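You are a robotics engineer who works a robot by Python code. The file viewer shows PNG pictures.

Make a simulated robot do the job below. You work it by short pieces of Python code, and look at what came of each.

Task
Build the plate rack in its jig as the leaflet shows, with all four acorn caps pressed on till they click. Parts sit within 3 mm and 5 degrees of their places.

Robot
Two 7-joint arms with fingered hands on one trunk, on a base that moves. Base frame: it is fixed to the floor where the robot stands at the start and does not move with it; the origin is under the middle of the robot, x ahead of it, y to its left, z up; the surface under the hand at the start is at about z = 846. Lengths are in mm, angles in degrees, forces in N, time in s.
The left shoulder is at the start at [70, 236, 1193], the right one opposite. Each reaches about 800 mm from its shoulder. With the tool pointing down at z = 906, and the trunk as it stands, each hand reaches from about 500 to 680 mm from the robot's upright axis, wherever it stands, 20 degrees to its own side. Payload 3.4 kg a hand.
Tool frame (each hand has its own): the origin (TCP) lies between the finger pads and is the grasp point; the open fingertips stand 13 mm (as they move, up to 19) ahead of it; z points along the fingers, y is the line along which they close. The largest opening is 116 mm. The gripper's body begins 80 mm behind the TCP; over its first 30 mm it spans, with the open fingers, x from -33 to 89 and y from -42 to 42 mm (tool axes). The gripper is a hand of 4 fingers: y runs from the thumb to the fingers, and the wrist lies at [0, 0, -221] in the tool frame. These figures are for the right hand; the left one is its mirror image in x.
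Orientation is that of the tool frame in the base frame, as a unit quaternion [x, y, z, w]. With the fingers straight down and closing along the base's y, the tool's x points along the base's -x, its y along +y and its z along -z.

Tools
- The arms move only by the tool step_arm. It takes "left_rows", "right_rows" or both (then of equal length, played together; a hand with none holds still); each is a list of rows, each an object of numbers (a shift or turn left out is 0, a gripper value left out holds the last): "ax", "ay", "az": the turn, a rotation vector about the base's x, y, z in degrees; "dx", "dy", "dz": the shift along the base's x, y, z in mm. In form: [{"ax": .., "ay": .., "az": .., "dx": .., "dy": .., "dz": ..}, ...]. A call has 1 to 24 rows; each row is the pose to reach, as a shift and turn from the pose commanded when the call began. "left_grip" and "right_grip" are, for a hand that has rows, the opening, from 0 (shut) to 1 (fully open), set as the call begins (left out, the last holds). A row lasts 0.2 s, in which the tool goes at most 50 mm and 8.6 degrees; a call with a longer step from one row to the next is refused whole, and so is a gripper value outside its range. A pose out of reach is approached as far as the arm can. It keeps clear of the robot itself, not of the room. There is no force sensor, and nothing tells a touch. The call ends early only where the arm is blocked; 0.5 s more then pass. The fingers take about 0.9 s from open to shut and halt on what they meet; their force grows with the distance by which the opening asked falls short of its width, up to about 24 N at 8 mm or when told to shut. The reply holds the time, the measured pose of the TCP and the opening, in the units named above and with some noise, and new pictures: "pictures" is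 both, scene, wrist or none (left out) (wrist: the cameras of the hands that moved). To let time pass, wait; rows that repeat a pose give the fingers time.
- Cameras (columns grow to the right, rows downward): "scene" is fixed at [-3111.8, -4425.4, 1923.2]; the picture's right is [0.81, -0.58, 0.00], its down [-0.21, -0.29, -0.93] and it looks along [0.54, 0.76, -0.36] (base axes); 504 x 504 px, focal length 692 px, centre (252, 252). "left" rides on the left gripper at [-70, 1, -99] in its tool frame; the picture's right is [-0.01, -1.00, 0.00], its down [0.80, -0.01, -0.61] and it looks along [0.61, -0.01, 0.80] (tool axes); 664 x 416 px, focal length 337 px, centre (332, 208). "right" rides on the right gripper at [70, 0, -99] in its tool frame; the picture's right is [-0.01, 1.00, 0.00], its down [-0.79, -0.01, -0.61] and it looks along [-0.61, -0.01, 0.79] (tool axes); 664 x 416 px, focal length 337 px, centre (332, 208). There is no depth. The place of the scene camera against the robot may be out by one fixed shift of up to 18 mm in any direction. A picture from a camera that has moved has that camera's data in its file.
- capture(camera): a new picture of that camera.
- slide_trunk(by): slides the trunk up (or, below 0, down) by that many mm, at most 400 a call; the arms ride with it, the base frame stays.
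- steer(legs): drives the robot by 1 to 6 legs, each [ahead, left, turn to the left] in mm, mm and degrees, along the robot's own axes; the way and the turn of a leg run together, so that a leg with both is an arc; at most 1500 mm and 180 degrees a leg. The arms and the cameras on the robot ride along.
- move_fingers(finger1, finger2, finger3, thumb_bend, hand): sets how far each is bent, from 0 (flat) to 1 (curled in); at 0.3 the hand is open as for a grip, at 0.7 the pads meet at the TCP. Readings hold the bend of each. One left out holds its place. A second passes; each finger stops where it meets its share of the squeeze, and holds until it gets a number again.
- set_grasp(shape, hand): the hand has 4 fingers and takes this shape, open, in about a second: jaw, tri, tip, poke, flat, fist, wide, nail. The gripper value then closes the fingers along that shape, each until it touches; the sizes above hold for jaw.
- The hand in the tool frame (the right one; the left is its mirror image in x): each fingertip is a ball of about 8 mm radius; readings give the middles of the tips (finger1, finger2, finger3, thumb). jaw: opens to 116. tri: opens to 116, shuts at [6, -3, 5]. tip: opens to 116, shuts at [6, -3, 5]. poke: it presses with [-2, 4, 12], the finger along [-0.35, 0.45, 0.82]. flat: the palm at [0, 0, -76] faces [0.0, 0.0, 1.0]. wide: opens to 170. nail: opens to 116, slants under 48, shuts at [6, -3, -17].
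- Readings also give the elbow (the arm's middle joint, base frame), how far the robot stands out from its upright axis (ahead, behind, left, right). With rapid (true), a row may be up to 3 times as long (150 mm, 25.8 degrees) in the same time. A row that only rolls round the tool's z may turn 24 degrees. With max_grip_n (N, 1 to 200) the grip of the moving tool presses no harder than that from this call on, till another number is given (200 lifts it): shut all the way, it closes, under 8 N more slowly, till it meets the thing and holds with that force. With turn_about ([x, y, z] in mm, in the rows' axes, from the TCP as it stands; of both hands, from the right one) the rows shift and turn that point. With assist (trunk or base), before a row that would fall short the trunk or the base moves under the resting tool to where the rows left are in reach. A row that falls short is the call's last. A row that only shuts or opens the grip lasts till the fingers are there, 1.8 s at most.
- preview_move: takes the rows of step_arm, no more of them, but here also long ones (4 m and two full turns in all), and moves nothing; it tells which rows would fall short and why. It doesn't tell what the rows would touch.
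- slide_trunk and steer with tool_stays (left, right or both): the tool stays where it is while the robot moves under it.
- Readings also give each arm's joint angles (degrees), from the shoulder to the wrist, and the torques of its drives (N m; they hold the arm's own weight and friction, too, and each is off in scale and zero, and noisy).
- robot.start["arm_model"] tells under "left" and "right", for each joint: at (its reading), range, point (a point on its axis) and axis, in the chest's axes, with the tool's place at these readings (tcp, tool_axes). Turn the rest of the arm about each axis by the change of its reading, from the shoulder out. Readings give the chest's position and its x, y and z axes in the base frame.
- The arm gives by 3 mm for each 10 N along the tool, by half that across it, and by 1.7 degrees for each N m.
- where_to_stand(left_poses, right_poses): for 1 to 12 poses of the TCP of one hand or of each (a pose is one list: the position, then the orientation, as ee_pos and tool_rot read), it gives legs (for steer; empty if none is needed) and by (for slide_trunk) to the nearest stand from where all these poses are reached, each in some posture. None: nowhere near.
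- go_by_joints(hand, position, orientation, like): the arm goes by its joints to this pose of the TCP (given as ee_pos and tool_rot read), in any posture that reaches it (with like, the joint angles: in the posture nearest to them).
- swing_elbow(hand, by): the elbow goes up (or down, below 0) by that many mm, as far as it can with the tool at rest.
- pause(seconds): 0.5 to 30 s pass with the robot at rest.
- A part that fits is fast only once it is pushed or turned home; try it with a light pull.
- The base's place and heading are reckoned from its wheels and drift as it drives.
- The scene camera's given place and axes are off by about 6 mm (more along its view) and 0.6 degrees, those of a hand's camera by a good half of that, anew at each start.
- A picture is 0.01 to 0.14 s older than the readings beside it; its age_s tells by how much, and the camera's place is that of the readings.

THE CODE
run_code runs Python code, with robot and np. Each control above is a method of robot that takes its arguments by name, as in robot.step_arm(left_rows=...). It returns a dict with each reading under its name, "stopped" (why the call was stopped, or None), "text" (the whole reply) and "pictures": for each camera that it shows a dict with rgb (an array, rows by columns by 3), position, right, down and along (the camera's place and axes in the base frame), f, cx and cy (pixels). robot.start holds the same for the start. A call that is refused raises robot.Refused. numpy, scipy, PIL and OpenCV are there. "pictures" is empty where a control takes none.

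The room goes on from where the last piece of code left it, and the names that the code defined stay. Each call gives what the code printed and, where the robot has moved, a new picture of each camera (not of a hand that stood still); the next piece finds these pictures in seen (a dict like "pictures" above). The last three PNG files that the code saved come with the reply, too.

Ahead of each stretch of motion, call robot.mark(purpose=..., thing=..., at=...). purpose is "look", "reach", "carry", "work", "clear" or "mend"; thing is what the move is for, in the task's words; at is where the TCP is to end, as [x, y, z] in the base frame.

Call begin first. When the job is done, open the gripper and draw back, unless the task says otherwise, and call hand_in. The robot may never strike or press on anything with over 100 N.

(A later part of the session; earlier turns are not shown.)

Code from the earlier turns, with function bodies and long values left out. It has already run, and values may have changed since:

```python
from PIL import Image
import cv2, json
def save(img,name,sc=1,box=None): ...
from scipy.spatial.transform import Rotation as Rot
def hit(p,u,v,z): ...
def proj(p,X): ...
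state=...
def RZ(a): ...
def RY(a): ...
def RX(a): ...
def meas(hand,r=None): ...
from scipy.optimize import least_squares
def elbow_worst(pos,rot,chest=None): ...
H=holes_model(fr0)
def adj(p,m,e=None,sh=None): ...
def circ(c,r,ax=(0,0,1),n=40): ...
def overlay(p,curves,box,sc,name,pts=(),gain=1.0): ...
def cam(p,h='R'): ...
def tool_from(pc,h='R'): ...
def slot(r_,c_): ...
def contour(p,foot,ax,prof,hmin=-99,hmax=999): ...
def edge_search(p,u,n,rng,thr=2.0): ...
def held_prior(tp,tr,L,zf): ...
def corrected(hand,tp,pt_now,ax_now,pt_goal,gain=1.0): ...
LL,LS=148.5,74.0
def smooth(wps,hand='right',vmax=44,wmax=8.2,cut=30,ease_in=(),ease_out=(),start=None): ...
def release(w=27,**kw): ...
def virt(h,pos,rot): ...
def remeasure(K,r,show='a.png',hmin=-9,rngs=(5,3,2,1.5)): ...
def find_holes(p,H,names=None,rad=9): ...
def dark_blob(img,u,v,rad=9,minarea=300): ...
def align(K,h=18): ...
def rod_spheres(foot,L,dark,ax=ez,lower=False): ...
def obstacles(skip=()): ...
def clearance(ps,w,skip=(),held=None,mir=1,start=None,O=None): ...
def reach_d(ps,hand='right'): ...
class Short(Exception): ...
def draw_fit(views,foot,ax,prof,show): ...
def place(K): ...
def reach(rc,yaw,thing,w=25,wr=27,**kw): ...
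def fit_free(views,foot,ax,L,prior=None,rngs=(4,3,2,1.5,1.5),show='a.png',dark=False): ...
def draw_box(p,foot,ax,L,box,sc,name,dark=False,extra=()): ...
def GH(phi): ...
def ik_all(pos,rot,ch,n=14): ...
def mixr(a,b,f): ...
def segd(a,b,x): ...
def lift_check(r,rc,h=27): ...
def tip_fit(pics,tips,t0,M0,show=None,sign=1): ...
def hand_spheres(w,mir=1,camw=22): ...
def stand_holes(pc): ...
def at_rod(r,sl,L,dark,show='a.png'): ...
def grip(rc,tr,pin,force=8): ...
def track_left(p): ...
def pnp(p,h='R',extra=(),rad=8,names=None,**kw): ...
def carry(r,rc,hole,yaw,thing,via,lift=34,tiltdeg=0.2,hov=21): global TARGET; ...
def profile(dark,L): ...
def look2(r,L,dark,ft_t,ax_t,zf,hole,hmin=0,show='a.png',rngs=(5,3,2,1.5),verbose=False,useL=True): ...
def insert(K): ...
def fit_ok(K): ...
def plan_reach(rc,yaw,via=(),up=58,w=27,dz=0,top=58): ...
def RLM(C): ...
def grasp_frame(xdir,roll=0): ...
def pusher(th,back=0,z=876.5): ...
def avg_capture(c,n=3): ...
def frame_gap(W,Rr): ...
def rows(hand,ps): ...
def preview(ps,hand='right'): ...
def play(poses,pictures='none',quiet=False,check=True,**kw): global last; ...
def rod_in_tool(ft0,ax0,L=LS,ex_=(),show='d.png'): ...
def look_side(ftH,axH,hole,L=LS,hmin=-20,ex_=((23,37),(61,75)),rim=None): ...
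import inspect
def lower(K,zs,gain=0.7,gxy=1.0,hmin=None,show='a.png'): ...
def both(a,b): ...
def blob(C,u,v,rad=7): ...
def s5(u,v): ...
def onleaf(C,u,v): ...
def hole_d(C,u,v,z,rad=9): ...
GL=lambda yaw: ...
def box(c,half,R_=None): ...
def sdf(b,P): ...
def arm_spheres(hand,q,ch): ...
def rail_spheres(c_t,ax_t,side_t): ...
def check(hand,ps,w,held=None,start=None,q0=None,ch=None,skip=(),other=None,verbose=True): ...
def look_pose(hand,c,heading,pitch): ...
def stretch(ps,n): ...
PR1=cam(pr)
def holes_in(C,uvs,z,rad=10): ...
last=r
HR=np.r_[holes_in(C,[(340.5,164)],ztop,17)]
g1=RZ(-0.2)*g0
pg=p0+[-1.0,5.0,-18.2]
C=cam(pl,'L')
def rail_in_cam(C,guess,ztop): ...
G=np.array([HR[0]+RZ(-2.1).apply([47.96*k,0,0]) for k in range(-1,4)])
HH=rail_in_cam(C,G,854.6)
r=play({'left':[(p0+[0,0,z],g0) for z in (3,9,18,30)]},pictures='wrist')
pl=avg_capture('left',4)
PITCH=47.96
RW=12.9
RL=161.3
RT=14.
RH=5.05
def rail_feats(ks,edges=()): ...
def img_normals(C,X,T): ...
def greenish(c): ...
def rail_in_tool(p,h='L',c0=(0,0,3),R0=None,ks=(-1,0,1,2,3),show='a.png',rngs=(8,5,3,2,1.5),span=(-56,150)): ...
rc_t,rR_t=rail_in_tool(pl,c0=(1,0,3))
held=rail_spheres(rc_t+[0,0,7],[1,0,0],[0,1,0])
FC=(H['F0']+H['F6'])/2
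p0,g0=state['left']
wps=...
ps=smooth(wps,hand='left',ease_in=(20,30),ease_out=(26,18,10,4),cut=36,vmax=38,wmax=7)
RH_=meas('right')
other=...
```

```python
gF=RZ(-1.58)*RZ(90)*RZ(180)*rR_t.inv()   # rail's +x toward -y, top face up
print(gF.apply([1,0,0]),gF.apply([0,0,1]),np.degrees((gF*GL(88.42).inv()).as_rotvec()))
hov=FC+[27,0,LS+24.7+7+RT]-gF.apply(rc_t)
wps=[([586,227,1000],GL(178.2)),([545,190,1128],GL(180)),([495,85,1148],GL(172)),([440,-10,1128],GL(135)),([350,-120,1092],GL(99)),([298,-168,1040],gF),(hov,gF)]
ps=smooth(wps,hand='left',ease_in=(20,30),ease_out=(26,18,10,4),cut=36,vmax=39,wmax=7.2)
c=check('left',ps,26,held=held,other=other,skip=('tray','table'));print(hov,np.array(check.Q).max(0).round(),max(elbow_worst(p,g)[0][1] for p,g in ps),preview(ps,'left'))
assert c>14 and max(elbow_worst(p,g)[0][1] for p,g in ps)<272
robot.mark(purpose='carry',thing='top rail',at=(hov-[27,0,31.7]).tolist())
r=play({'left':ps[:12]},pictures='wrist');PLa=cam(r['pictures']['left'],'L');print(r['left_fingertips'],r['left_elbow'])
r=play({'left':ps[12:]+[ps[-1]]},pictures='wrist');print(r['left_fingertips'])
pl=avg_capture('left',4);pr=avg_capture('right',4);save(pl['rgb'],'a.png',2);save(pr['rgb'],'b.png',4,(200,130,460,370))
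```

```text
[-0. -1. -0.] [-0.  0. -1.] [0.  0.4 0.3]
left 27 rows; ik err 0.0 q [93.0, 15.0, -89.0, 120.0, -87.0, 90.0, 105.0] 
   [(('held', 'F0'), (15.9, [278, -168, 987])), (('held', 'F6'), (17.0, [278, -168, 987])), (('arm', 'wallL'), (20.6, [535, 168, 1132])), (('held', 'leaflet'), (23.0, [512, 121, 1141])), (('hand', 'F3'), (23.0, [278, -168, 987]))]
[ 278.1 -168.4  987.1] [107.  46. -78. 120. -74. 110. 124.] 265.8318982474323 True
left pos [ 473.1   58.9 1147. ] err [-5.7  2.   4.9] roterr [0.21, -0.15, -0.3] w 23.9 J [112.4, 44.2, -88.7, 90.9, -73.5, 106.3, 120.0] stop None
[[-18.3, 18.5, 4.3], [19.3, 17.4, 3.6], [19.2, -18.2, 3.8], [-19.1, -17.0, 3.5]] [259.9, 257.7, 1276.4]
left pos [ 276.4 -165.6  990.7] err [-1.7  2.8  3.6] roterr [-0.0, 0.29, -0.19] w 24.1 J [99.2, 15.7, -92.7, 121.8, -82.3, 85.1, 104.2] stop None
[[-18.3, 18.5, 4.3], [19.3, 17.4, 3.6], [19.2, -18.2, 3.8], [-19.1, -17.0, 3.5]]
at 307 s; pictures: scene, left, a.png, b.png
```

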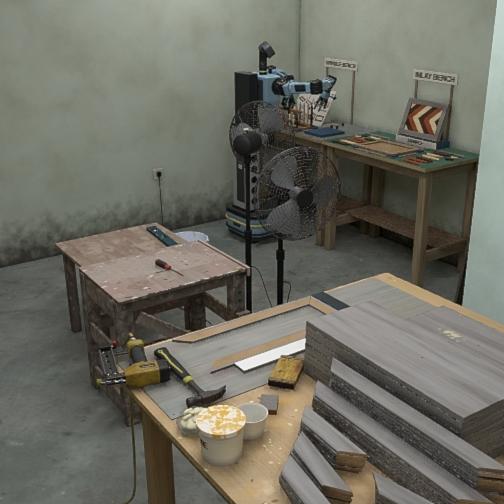

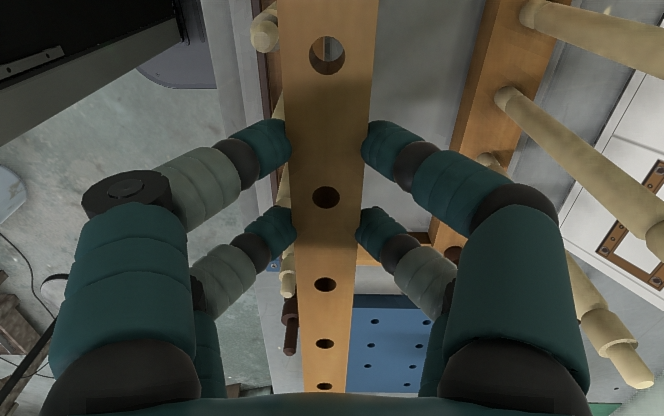

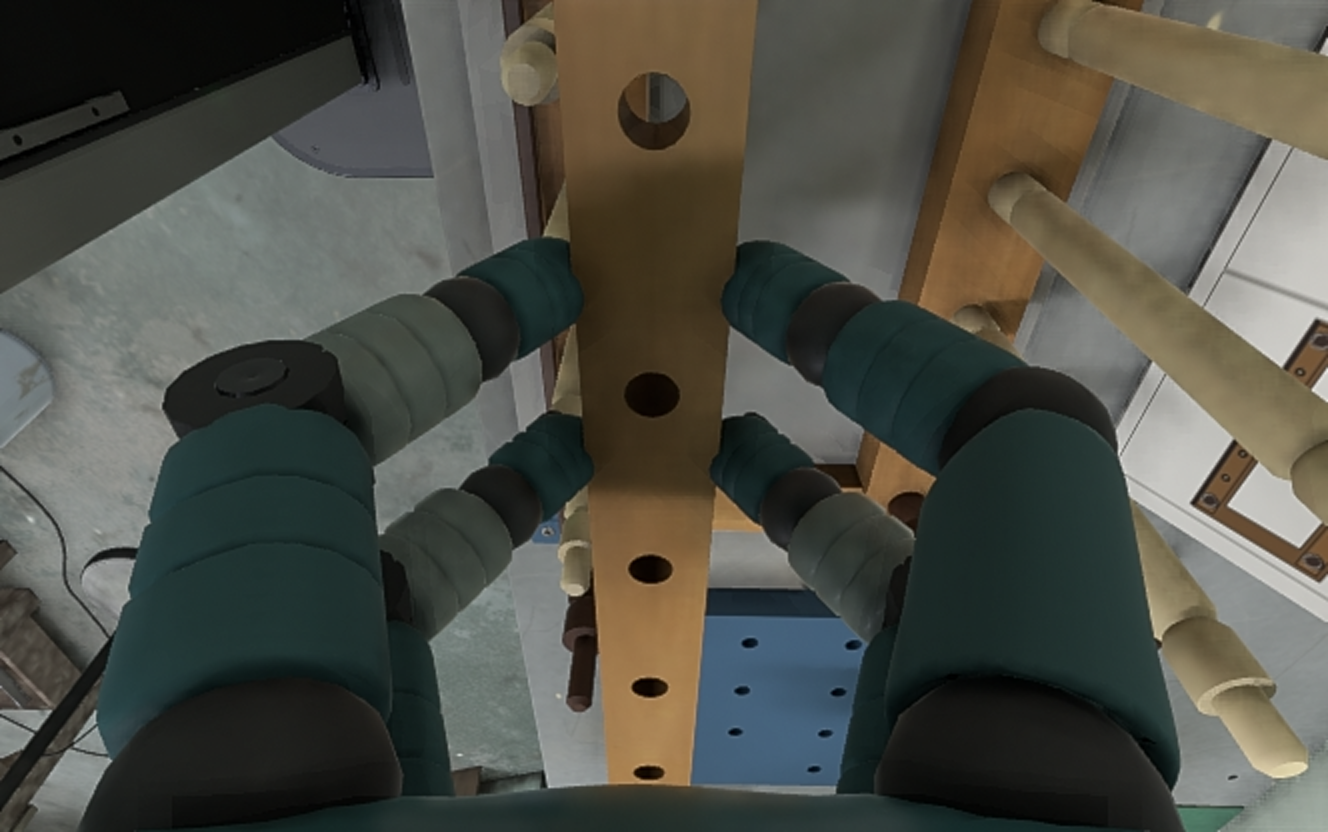

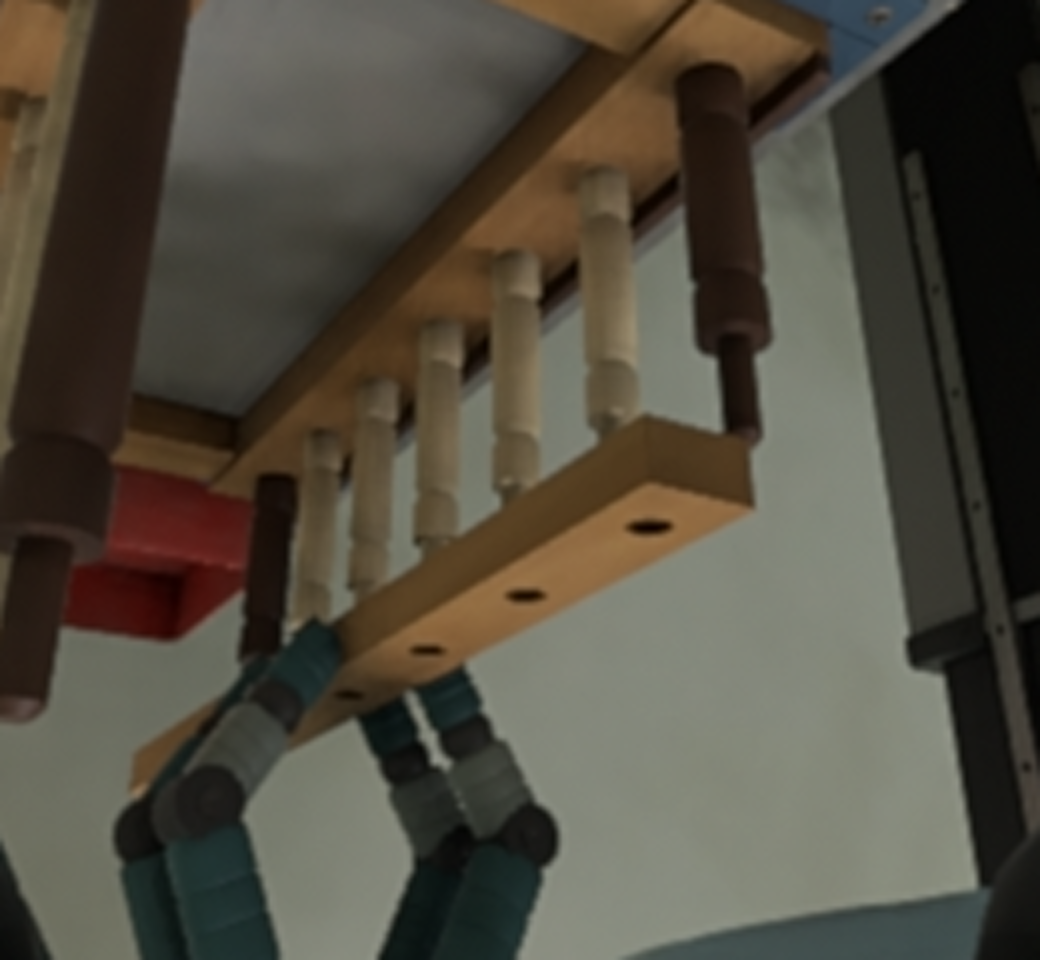

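```python
LEN=lambda k:LL if k[0]=='B' else LS
DARK=lambda k:k[1] in '06'
TIPH=lambda k:LEN(k)+(24.7 if DARK(k) else 14.5)
LEAN={k:np.zeros(2) for k in H}      # offset of the tip from over the hole
def rod_axis(k,lean=None):
    a=np.r_[LEAN[k] if lean is None else lean,TIPH(k)];return a/np.linalg.norm(a)
def ray_box(o,X,c,R_,half,shrink=0):
    """does the box lie between o and each X"""
    Ri=R_.inv();a=Ri.apply(o-c);d=Ri.apply(X-c)-a;d=np.where(np.abs(d)<1e-9,1e-9,d)
    t1,t2=(-half-a)/d,(half-a)/d;lo=np.minimum(t1,t2).max(1);hi=np.maximum(t1,t2).min(1)
    return (hi>lo)&(lo<1-shrink/np.linalg.norm(d,axis=1))&(hi>0)
def near_spheres(C,X,S,margin=2.0,front_only=True):
    o=np.array(C['position']);d=X-o;L=np.linalg.norm(d,axis=1);d/=L[:,None];V=S[:,:3]-o
    t=d@V.T;r2=(V**2).sum(1)[None]-t**2;m=(r2<(S[None,:,3]+margin*t/337)**2)&(t>5)
    if front_only: m&=t<L[:,None]+3
    return m.any(1)
def hand_world(h,tp,tr,w):
    S=hand_spheres(w,1 if h=='R' else -1);S=S[S[:,2]>-80];return np.c_[tp+tr.apply(S[:,:3]),S[:,3]+1]
RAILS_ON=[]
def bundle(views,holder,rc,rR,rods,free_lean=True,rngs=(7,5,3,2,1.5),show=None,sl=1.5,sp=3.0,sa=0.35,e0=None,rail_prior=(0.3,0.3),verbose=True):
    """views: dicts with C (camera), h, w (own opening), rail (is the rail in this picture); views[holder] holds the rail"""
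    nv=len(views);E=np.zeros((nv,6)) if e0 is None else np.array(e0,float);Z6=np.zeros(6);ln=np.array([LEAN[k] for k in rods]);ln0=ln.copy();rc=np.array(rc,float);rc0=rc.copy();rR0=rR;hh=views[holder]['h']
    half=np.array([RL,RW,RT/2])
    for rng in rngs:
        Cs=[adj(v['C'],Z6,E[i]) for i,v in enumerate(views)];tp,tr=tool_from(Cs[holder],hh);c,R_=tp+tr.apply(rc),tr*rR
        RS={k:rod_spheres(H[k],LEN(k),DARK(k),rod_axis(k,ln[rods.index(k)] if k in rods else None)) for k in H};D=[];P=[]
        for i,(v,C) in enumerate(zip(views,Cs)):
            o=np.array(C['position']);occ=hand_world(v['h'],*tool_from(C,v['h']),v['w'])
            if v['rail'] and i!=holder: occ=np.r_[occ,hand_world(hh,tp,tr,views[holder]['w'])]
            boxes=[(b[0]-b[1].apply([0,0,7]),b[1]) for b in RAILS_ON]+[(c-R_.apply([0,0,7]),R_)]*v['rail']
            def usable(X,u):
                m=(u[:,0]>3)&(u[:,0]<661)&(u[:,1]>3)&(u[:,1]<(372 if v['h']=='R' else 390))&~near_spheres(C,X,occ,1.5+rng*0.3,False)
                return m
            for j,k in enumerate(rods):
                ax=rod_axis(k,ln[j]);top=H[k]+ax*TIPH(k)
                if min((H[k]-o)@C['along'],(top-o)@C['along'])<40: continue
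                uu=proj(C,[H[k],top])
                if np.abs(uu-[332,208]).max()>900: continue
                X,n,hs=contour(C,H[k],ax,profile(DARK(k),LEN(k))[3:],-0.5,999);u=proj(C,X);m=usable(X,u)
                m&=~near_spheres(C,X,np.concatenate([RS[q] for q in RS if q!=k]),1.0+rng*0.6,False)
                for bc,bR in boxes: m&=~ray_box(o,X,bc,bR,half+[1,1,1]*np.array(0.6+rng*0.35))
                if m.sum()<4: continue
                X,n,hs,u=X[m],n[m],hs[m],u[m];off,w,co,ci=edge_search(C,u,n,rng)
                D.append((i,j,X,hs/TIPH(k),n,u+n*off[:,None],w*np.where(hs<1,1.5,1)*np.where(hs>LEN(k),1.5,0.6),2*DARK(k)+0))
            if v['rail']:
                ol=R_.inv().apply(o-c);sy,sx=np.sign(ol[1]),np.sign(ol[0]);a,b=RL-1.5,RW-1.5
                ed=[([-a,RW,0],[a,RW,0]),([a,-RW,0],[-a,-RW,0])]
                if abs(ol[1])>30: ed+=[([-a,sy*RW,-RT],[a,sy*RW,-RT])]
                if abs(ol[0])>RL+20: ed+=[([sx*RL,-b,0],[sx*RL,b,0]),([sx*RL,-b,-RT],[sx*RL,b,-RT])]
                Xl,T,tag=rail_feats(range(-3,4),ed);X=c+R_.apply(Xl);ok=(X-o)@C['along']>30;Xl,T,tag,X=Xl[ok],T[ok],tag[ok],X[ok];u,n=img_normals(C,X,R_.apply(T));m=usable(X,u)
                if i==holder: m|=(tag==0)&(u[:,1]>3)&(u[:,1]<390)
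                m&=~near_spheres(C,X,np.concatenate(list(RS.values())),1.0+rng*0.6,True)|(i==holder)
                dist=np.linalg.norm(X-o,axis=1);minor=2*RH*337/dist*np.abs(((X-o)/dist[:,None])@R_.apply([0,0,1]))
                m&=(tag==1)|(minor>max(5,2*rng))
                off,w,co,ci=edge_search(C,u[m],n[m],rng if i!=holder else min(rng,2.5));w=w*~greenish(co)*~greenish(ci) if i==holder else w
                D.append((i,-1,Xl[m],None,n[m],u[m]+n[m]*off[:,None],w,-1))
                if i!=holder:
                    for k in range(-3,4):
                        Xk=c+R_.apply([k*PITCH,0,0]);uk=proj(C,Xk);dk=np.linalg.norm(Xk-o)
                        if usable(Xk[None],uk[None])[0] and 2*RH*337/dk*abs((Xk-o)@R_.apply([0,0,1]))/dk<=max(5,2*rng) and not near_spheres(C,Xk[None],np.concatenate(list(RS.values())),6,True)[0]:
                            b_=dark_blob(C['rgb'],uk[0],uk[1],int(337*RH/dk)+3,minarea=100)
                            if b_ and np.hypot(b_[0]-uk[0],b_[1]-uk[1])<rng*1.3: P.append((i,True,np.array([k*PITCH,0,0.]),np.array(b_[:2])))
            for r_ in range(4):
                for c_ in range(4):
                    Xk=slot(r_,c_);uk=proj(C,Xk)
                    if (r_,c_) not in STAND_NO and (Xk-o)@C['along']>50 and usable(Xk[None],uk[None])[0] and not near_spheres(C,Xk[None],occ,9,False)[0] and not any(ray_box(o,Xk[None],bc,bR,half+5)[0] for bc,bR in boxes) and not near_spheres(C,Xk[None],np.concatenate(list(RS.values())),7,True)[0]:
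                        b_=dark_blob(C['rgb'][...,::-1],uk[0],uk[1],int(337*5/np.linalg.norm(Xk-o))+4,minarea=100)
                        if b_ and np.hypot(b_[0]-uk[0],b_[1]-uk[1])<rng*1.3+0.5: P.append((i,False,Xk,np.array(b_[:2])))
        nr=len(rods);ln1=ln.copy()
        def unpack(x): return x[:6*nv].reshape(nv,6),x[6*nv:6*nv+2*nr].reshape(nr,2),x[6*nv+2*nr:6*nv+2*nr+6],x[6*nv+2*nr+6:].reshape(nv,3)
        def f(x):
            Ex,lx,dr,bi=unpack(x);Cx=[adj(v['C'],Z6,Ex[i]) for i,v in enumerate(views)];tp,tr=tool_from(Cx[holder],hh);Rr=rR*Rot.from_rotvec(dr[3:]/150);Mx=(tr*Rr).as_matrix();cx=tp+tr.apply(rc+dr[:3]);out=[]
            for i,j,X,fr,n,eg,w,kind in D:
                if j<0: Y=cx+X@Mx.T;b=bi[i,2]
                else: Y=X.copy();Y[:,:2]+=fr[:,None]*(lx[j]-ln1[j]);b=bi[i,int(kind>0)]
                d=(((proj(Cx[i],Y)-eg)*n).sum(1)+b)/(0.25*rng+0.1);out.append(0.5*w*np.sign(d)*np.sqrt(np.log1p(d*d)))
            for i,onrail,X,u in P:
                d=(proj(Cx[i],cx+Mx@X if onrail else X)-u)/(0.12*rng+0.15);out.append(1.3*np.sign(d)*np.sqrt(np.log1p(d*d)))
            return np.concatenate(out+[(Ex/np.array([sp]*3+[sa]*3)).ravel(),((lx-ln0)/sl).ravel(),(rc+dr[:3]-rc0)/rail_prior[0],np.degrees((rR0.inv()*Rr).as_rotvec())/np.array([1.5,rail_prior[1],rail_prior[1]]),bi.ravel()/0.3])
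        s_=least_squares(f,np.r_[E.ravel(),ln.ravel(),np.zeros(6+3*nv)],max_nfev=8);E,ln,dr,bi=unpack(s_.x);rc=rc+dr[:3];rR=rR*Rot.from_rotvec(dr[3:]/150)
    Cs=[adj(v['C'],Z6,E[i]) for i,v in enumerate(views)];tp,tr=tool_from(Cs[holder],hh);c,R_=tp+tr.apply(rc),tr*rR
    cov=np.linalg.inv(s_.jac.T@s_.jac);sd=np.sqrt(np.diag(cov))[6*nv:6*nv+2*nr].reshape(nr,2)
    if verbose: print('E',E.round(2).tolist(),'bias',bi.round(2).tolist(),'pts',[(p[0],p[1]) for p in P].__len__())
    if show:
        for i,nm in enumerate(show):
            if not nm: continue
            U=[proj(Cs[i],(c+R_.apply(X)) if j<0 else X+np.c_[fr[:,None]*(ln[j]-ln1[j]),0*fr])[w>0] for ii,j,X,fr,n,eg,w,kind in D if ii==i]
            UP=[proj(Cs[i],c+R_.apply(X) if on else X) for ii,on,X,u in P if ii==i];U=np.concatenate(U+[np.array(UP).reshape(-1,2)])
            lo=np.maximum(U.min(0)-8,0).astype(int);hi=np.minimum(U.max(0)+8,[664,416]).astype(int);sc_=max(2,int(min(1500/(hi[0]-lo[0]),1200/(hi[1]-lo[1]))))
            im=overlay(Cs[i],[],(*lo,*hi),sc_,None,gain=1.2)
            for a in U: cv2.circle(im,tuple(np.round((a-lo)*sc_-.5).astype(int).tolist()),1,(255,0,0),-1)
            Image.fromarray(im).save(nm)
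    return dict(E=E,lean={k:ln[j] for j,k in enumerate(rods)},sd={k:sd[j] for j,k in enumerate(rods)},rc=rc,rR=rR,c=c,R=R_,tp=tp,tr=tr,Cs=Cs)
STAND_NO={(1,0),(3,0)}
rc_t,rR_t=rail_in_tool(pl,c0=rc_t,R0=rR_t,show=None,rngs=(3,2,1.5))
ALL=list(H);import time;t0=time.time()
VA=[dict(C=cam(pl,'L'),h='L',w=20,rail=True),dict(C=cam(pr),h='R',w=116,rail=True),dict(C=PR1,h='R',w=116,rail=False)]
Bd=bundle(VA,0,rc_t,rR_t,ALL,show=('a.png','b.png','c.png'),rngs=(7,5,3,2,1.5));print(time.time()-t0)
for k in ALL: print(k,Bd['lean'][k].round(2),Bd['sd'][k].round(2))
print(Bd['c']-FC,np.degrees((Bd['R']*RZ(-91.58).inv()).as_rotvec()),Bd['tp']-state['left'][0])
```

```text
rail in tool [1.82, 0.69, 1.23] rot [0.46, -0.1, 0.39] bias [-0.15, -0.04]
E [[-2.18, 2.61, -2.49, -0.37, -0.73, 0.08], [-0.14, 1.07, 0.17, -0.09, -0.01, -0.07], [-1.3, -0.01, -0.63, -0.03, -0.19, -0.14]] bias [[-0.18, 0.25, -0.3], [-0.04, -0.19, -0.08], [-0.02, -0.14, 0.0]] pts 7
18.98752522468567
B0 [ 0. -0.] [1.5 1.5]
B1 [ 0. -0.] [1.5 1.5]
B2 [0.3 0.7] [1.4 0.5]
B3 [-0.1 -0.1] [0.9 0.7]
B4 [-0.2 -0.7] [0.4 0.5]
B5 [-0.7 -0.1] [1.4 1.5]
B6 [-1.2  0.6] [0.4 1.3]
F0 [-0.6  1.6] [0.4 1. ]
F1 [ 0.2 -0.9] [0.4 0.8]
F2 [-0.2  0.5] [0.2 0.2]
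F3 [ 0.2 -0.1] [0.3 0.6]
F4 [-0.2 -0.7] [0.3 0.6]
F5 [ 2.4 -3.9] [0.4 0.6]
F6 [-0.7  0.7] [0.2 0.3]
[ 23.4   3.1 121.2] [-0.2 -0.3  0.1] [-3.8  3.4  1.2]
at 307 s; pictures: a.png, b.png, c.png
```

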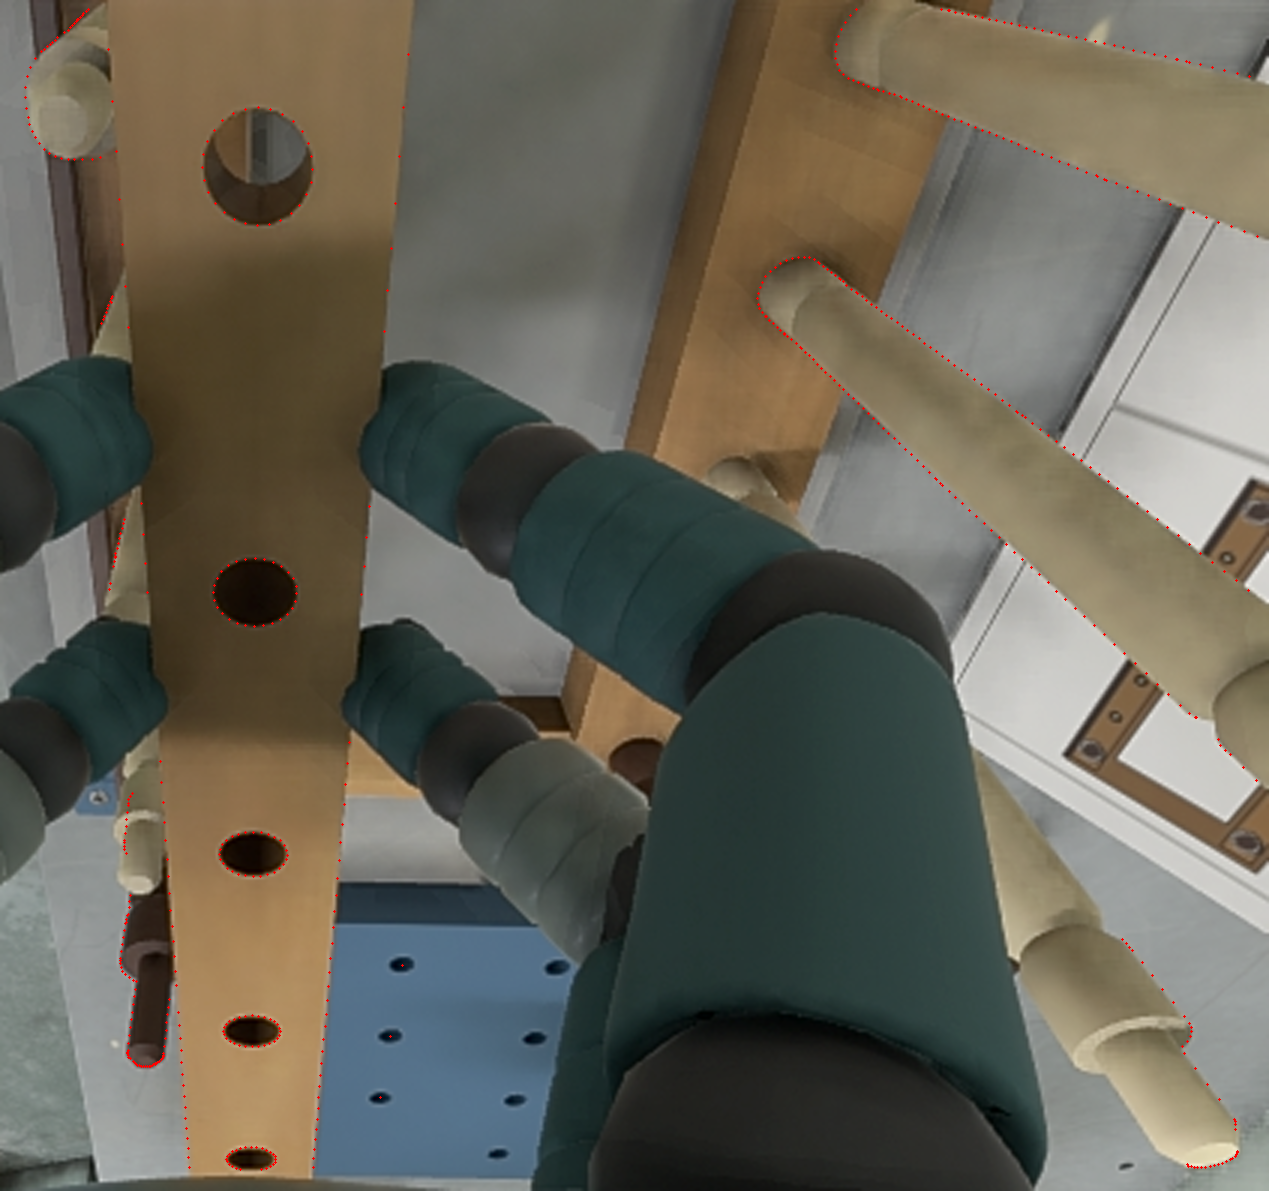

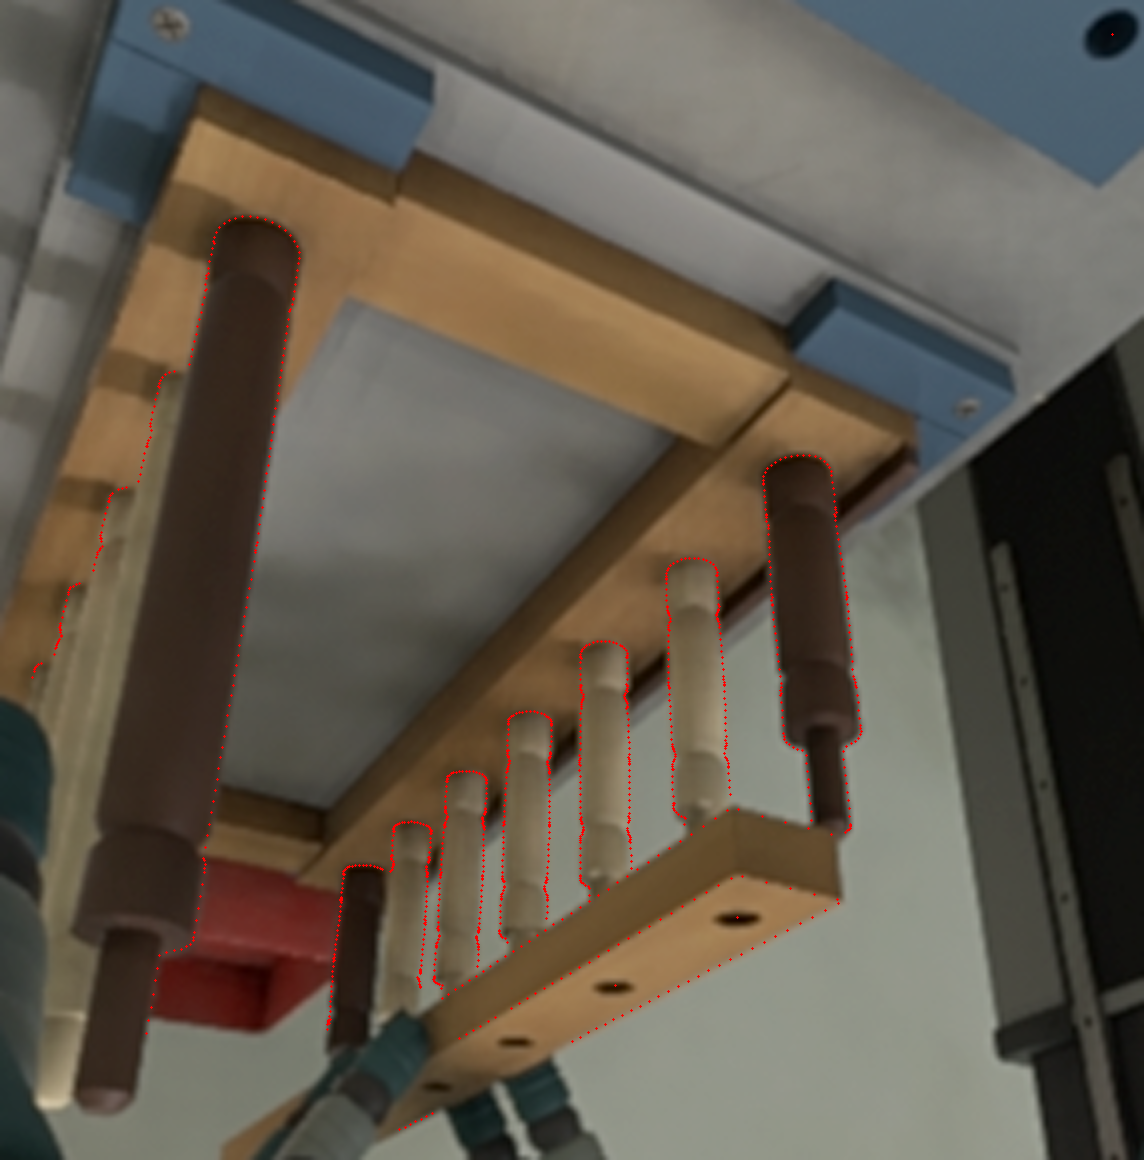

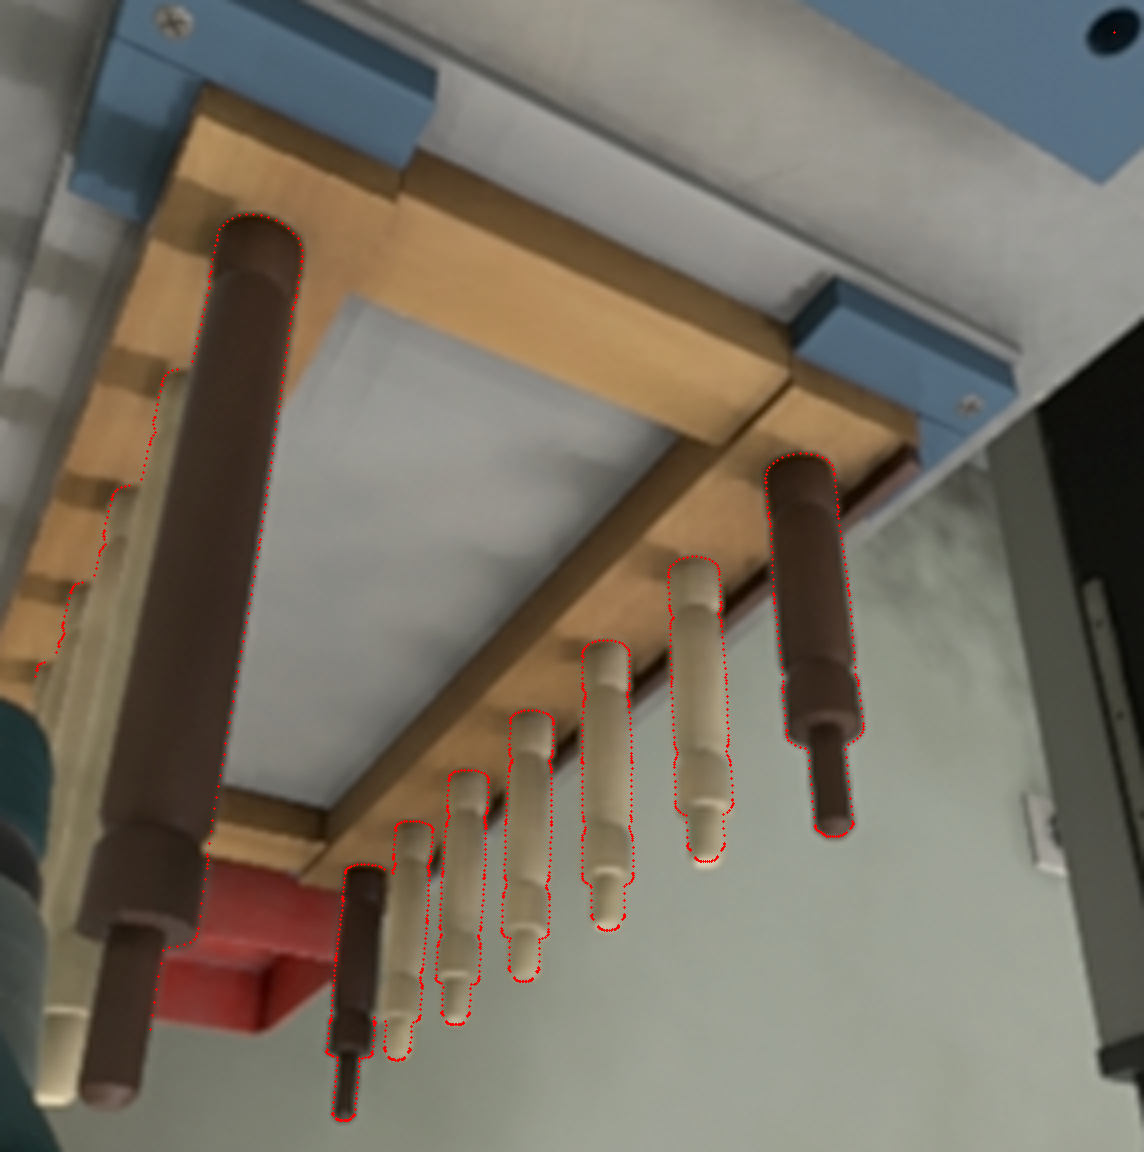

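```python
Bd=bundle(VA,0,Bd['rc'],Bd['rR'],ALL,show=('a.png',None,'c.png'),rngs=(2,1.5,1.5,1.2),e0=Bd['E'],sl=0.8)
for k in ALL[7:] if ALL[7][0]=='F' else ALL: print(k,Bd['lean'][k].round(2),Bd['sd'][k].round(2))
print(Bd['c']-FC,np.degrees((Bd['R']*RZ(-91.58).inv()).as_rotvec()),Bd['tp']-state['left'][0],Bd['rc'])
def rail_lines(c,R_,col=(255,0,0)):
    L=[]
    for z in (0,-RT): L.append((c+R_.apply([[-RL,-RW,z],[RL,-RW,z],[RL,RW,z],[-RL,RW,z],[-RL,-RW,z]]),col))
    for k in range(-3,4): L.append((circ(c+R_.apply([k*PITCH,0,0]),RH,R_.apply([0,0,1])),col))
    return L
Image.fromarray(overlay(Bd['Cs'][1],rail_lines(Bd['c'],Bd['R']),(220,210,410,340),7,None,gain=1.2)).save('b.png')
```

```text
E [[-1.96, 2.53, -2.47, -0.36, -0.67, 0.09], [-0.01, 1.05, -0.0, -0.08, 0.03, -0.07], [-1.14, -0.06, -1.07, -0.0, -0.14, -0.14]] bias [[-0.2, 0.26, -0.3], [-0.05, -0.19, -0.07], [-0.02, -0.13, 0.0]] pts 7
F0 [-0.4  0.8] [0.3 0.7]
F1 [ 0.2 -0.7] [0.3 0.6]
F2 [-0.1  0.4] [0.2 0.2]
F3 [ 0.3 -0.2] [0.3 0.4]
F4 [-0.3  0. ] [0.2 0.3]
F5 [ 0.  -0.4] [0.2 0.3]
F6 [-0.6  0.6] [0.2 0.2]
[ 23.5   3.  121.2] [-0.2 -0.1  0.1] [-3.7  3.3  1.3] [1.8 0.7 1.1]
at 307 s; pictures: a.png, c.png, b.png
```

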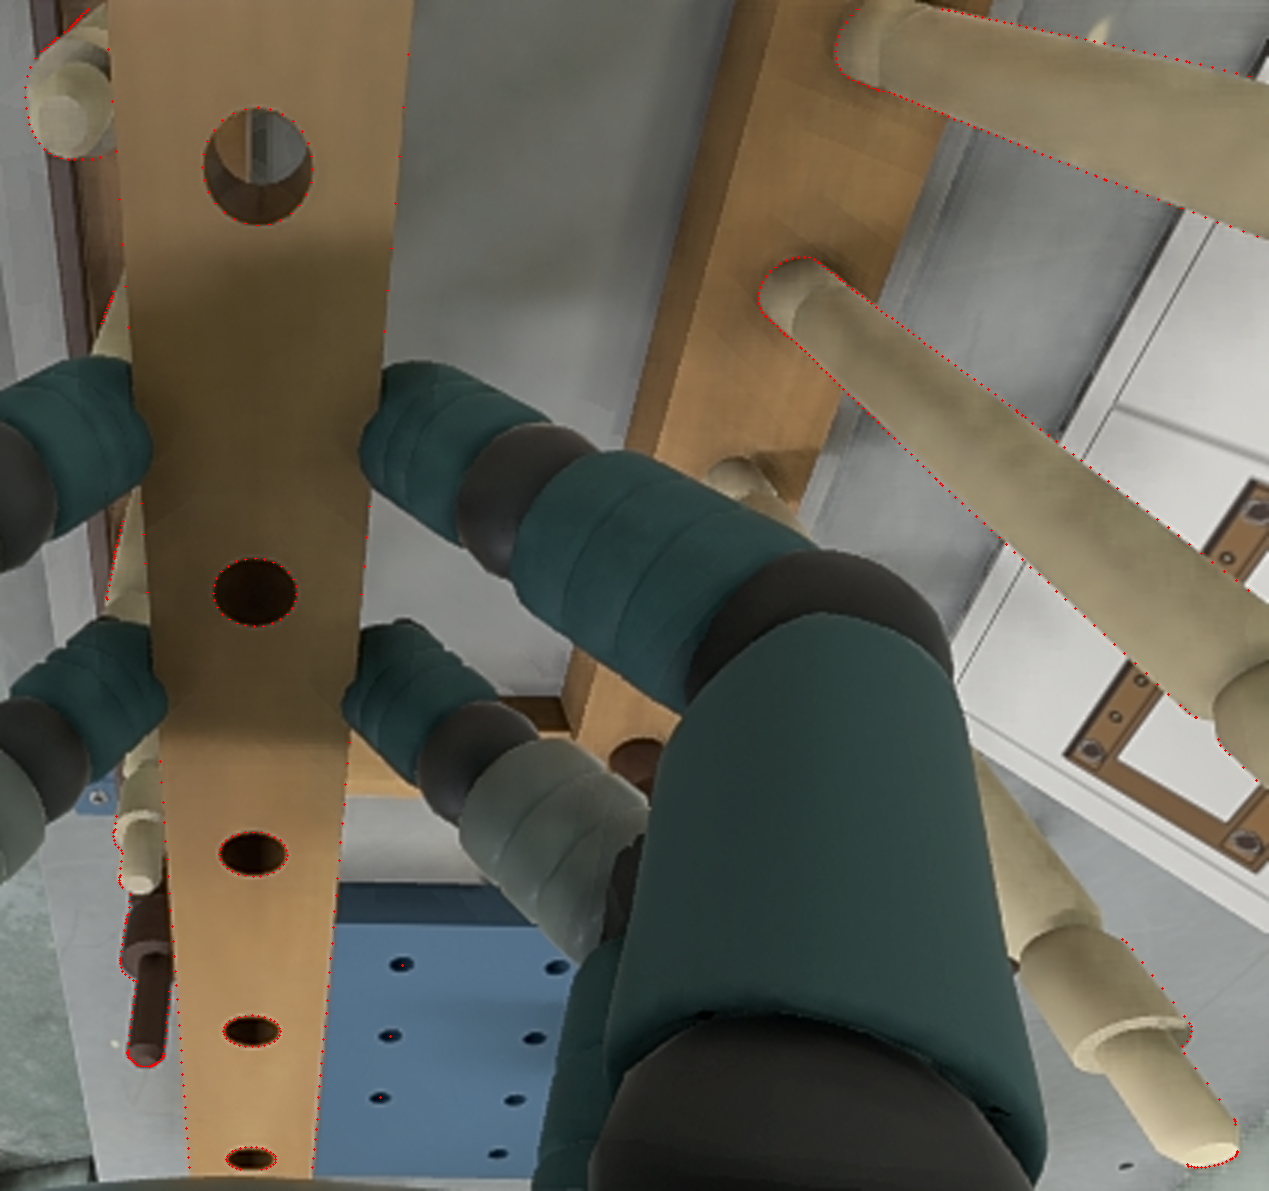

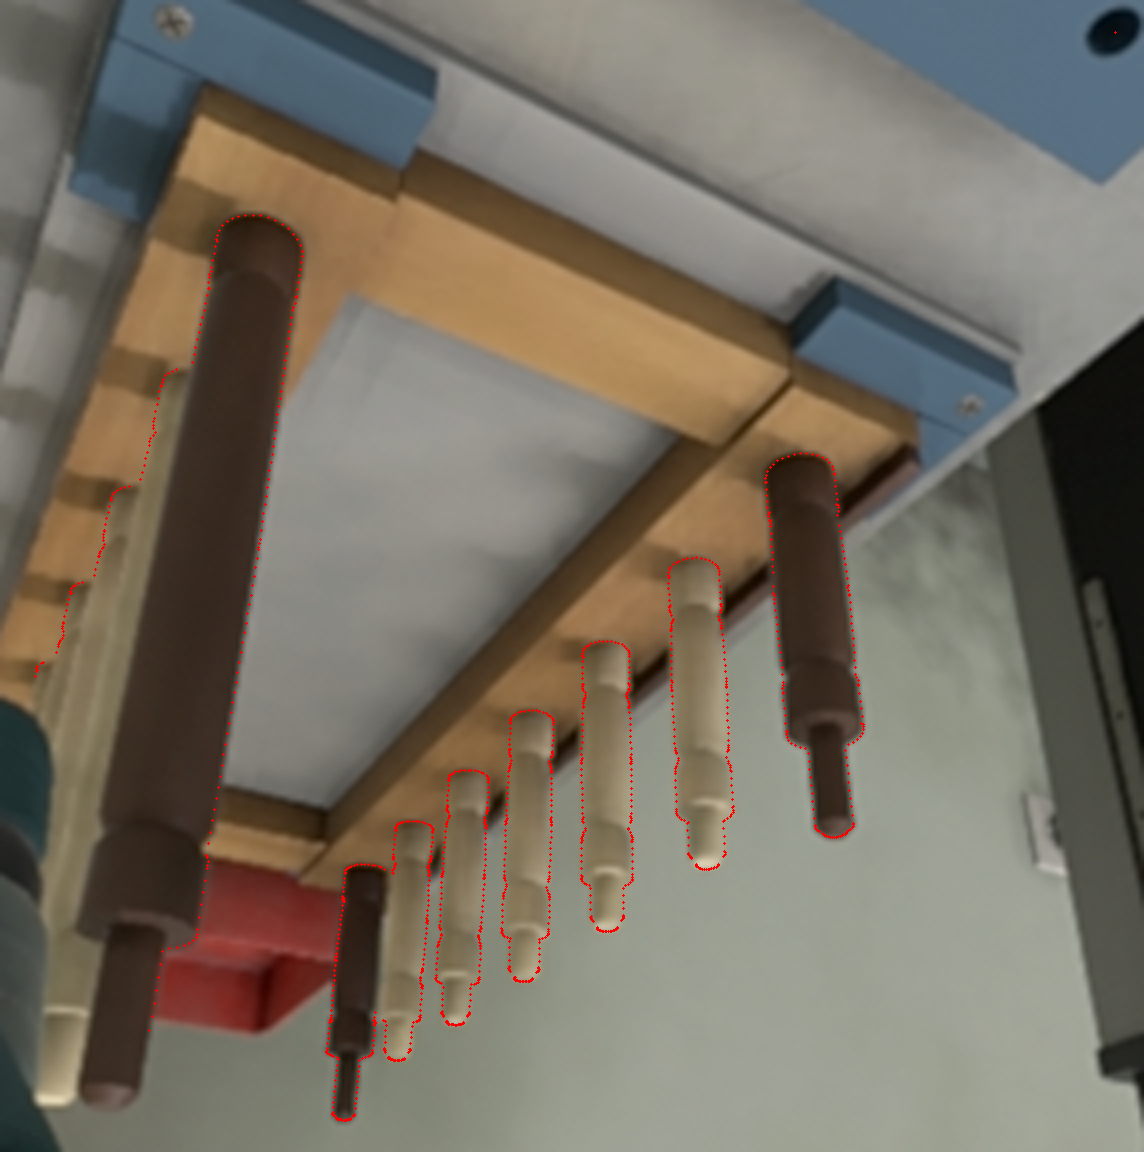

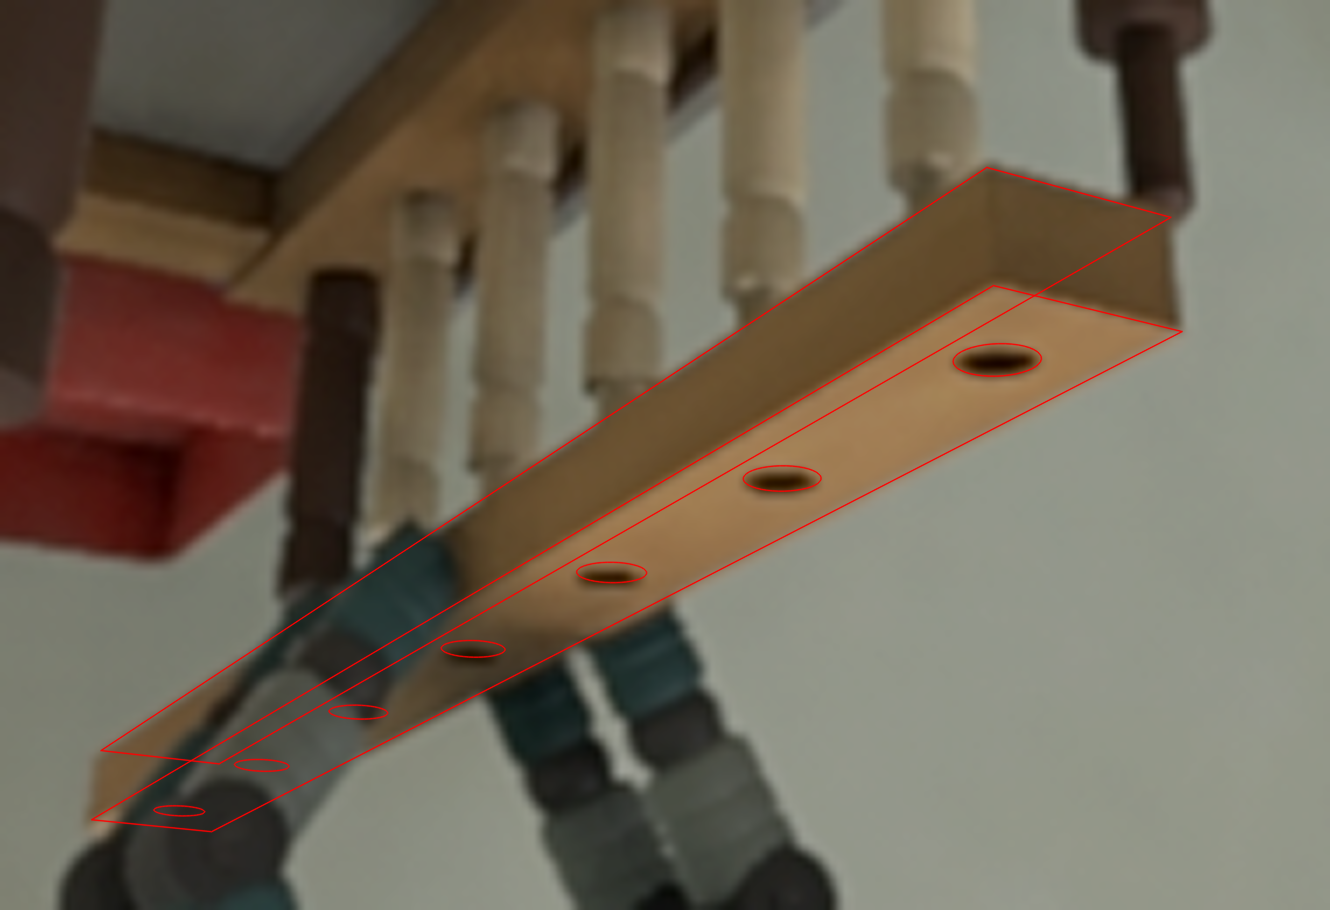

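```python
src=inspect.getsource(bundle)
src=src.replace("""                if i==holder: m|=""","""                if i!=holder and abs(ol[0])>RL+20 and abs(ol[1])>30:
                    X2,T2,tg2=rail_feats((),[([-sx*RL,sy*RW,-1.5],[-sx*RL,sy*RW,-12.5])]*2+[([-sx*RL*0.99,sy*RW,-RT],[-sx*(RL-45),sy*RW,-RT])]);Y2=c+R_.apply(X2);u2,n2=img_normals(C,Y2,R_.apply(T2))
                    off,w,co,ci=edge_search(C,u2,n2,rng);wood=lambda q:(q[:,0]>q[:,2]*1.15)&(q[:,0]>q[:,1]*1.04);w=w*(wood(co)^wood(ci))*~greenish(co)*~greenish(ci)*~near_spheres(C,Y2,np.concatenate(list(RS.values())),1.0,False)
                    D.append((i,-1,X2,None,n2,u2+n2*off[:,None],1.5*w,-1))
                if i==holder: m|=""")
src=src.replace("if usable(Xk[None],uk[None])[0] and 2*RH","if 8<uk[0]<655 and 8<uk[1]<370 and not near_spheres(C,Xk[None],occ,3.5,True)[0] and 2*RH").replace("np.concatenate(list(RS.values())),6,True)[0]:\n                            b_=dark_blob(C['rgb'],uk[0]","np.concatenate([q_[q_[:,2]<2000] for kk,q_ in RS.items() if kk[0]!=ROW]),6,True)[0]:\n                            b_=dark_blob(C['rgb'],uk[0]")
src=src.replace("m&=~near_spheres(C,X,np.concatenate(list(RS.values())),1.0+rng*0.6,True)|(i==holder)","m&=~near_spheres(C,X,np.concatenate([q_ for kk,q_ in RS.items() if kk[0]!=ROW]),1.0+rng*0.6,True)|(i==holder)")
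src=src.replace("return dict(E=E,","bundle.P=P\n    return dict(E=E,")
import linecache
def define(src,name):
    fn='<%s_%d>'%(name,time.time()*1000);linecache.cache[fn]=(len(src),None,src.splitlines(True),fn);exec(compile(src,fn,'exec'),globals())
define(src,'bundle');BSRC=src;ROW='F'
Bd=bundle(VA,0,Bd['rc'],Bd['rR'],ALL,show=(None,'a.png',None),rngs=(2.5,2,1.5,1.5),e0=Bd['E'],sl=0.8)
print([(p[0],p[1],p[2].round().tolist()) for p in bundle.P])
for k in ALL[7:]: print(k,Bd['lean'][k].round(2),Bd['sd'][k].round(2))
print(Bd['c']-FC,np.degrees((Bd['R']*RZ(-91.58).inv()).as_rotvec()).round(2).tolist(),Bd['tp']-state['left'][0],Bd['rc'])
Image.fromarray(overlay(Bd['Cs'][1],rail_lines(Bd['c'],Bd['R']),(220,210,410,340),7,None,gain=1.2)).save('b.png')
```

```text
E [[-1.53, 2.41, -2.22, -0.32, -0.58, 0.08], [-0.03, 1.37, 0.3, -0.15, -0.0, -0.05], [-1.16, -0.08, -1.14, 0.0, -0.13, -0.15]] bias [[-0.23, 0.29, -0.29], [-0.06, -0.16, -0.06], [-0.02, -0.11, 0.0]] pts 9
[(0, False, [321.0, -537.0, 858.0]), (0, False, [322.0, -487.0, 858.0]), (0, False, [323.0, -437.0, 858.0]), (1, True, [0.0, 0.0, 0.0]), (1, True, [48.0, 0.0, 0.0]), (1, True, [96.0, 0.0, 0.0]), (1, True, [144.0, 0.0, 0.0]), (1, False, [263.0, -435.0, 858.0]), (2, False, [263.0, -435.0, 858.0])]
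F0 [-0.3  0.7] [0.3 0.7]
F1 [ 0.2 -0.6] [0.3 0.6]
F2 [0.  0.3] [0.2 0.2]
F3 [ 0.3 -0.3] [0.3 0.5]
F4 [-0.2 -0. ] [0.3 0.4]
F5 [ 0.  -0.4] [0.2 0.3]
F6 [-0.5  0.4] [0.2 0.2]
[ 23.8   3.  121.5] [-0.13, -0.34, 0.07] [-3.4  3.2  1.5] [1.8 0.7 1. ]
at 307 s; pictures: a.png, b.png
```

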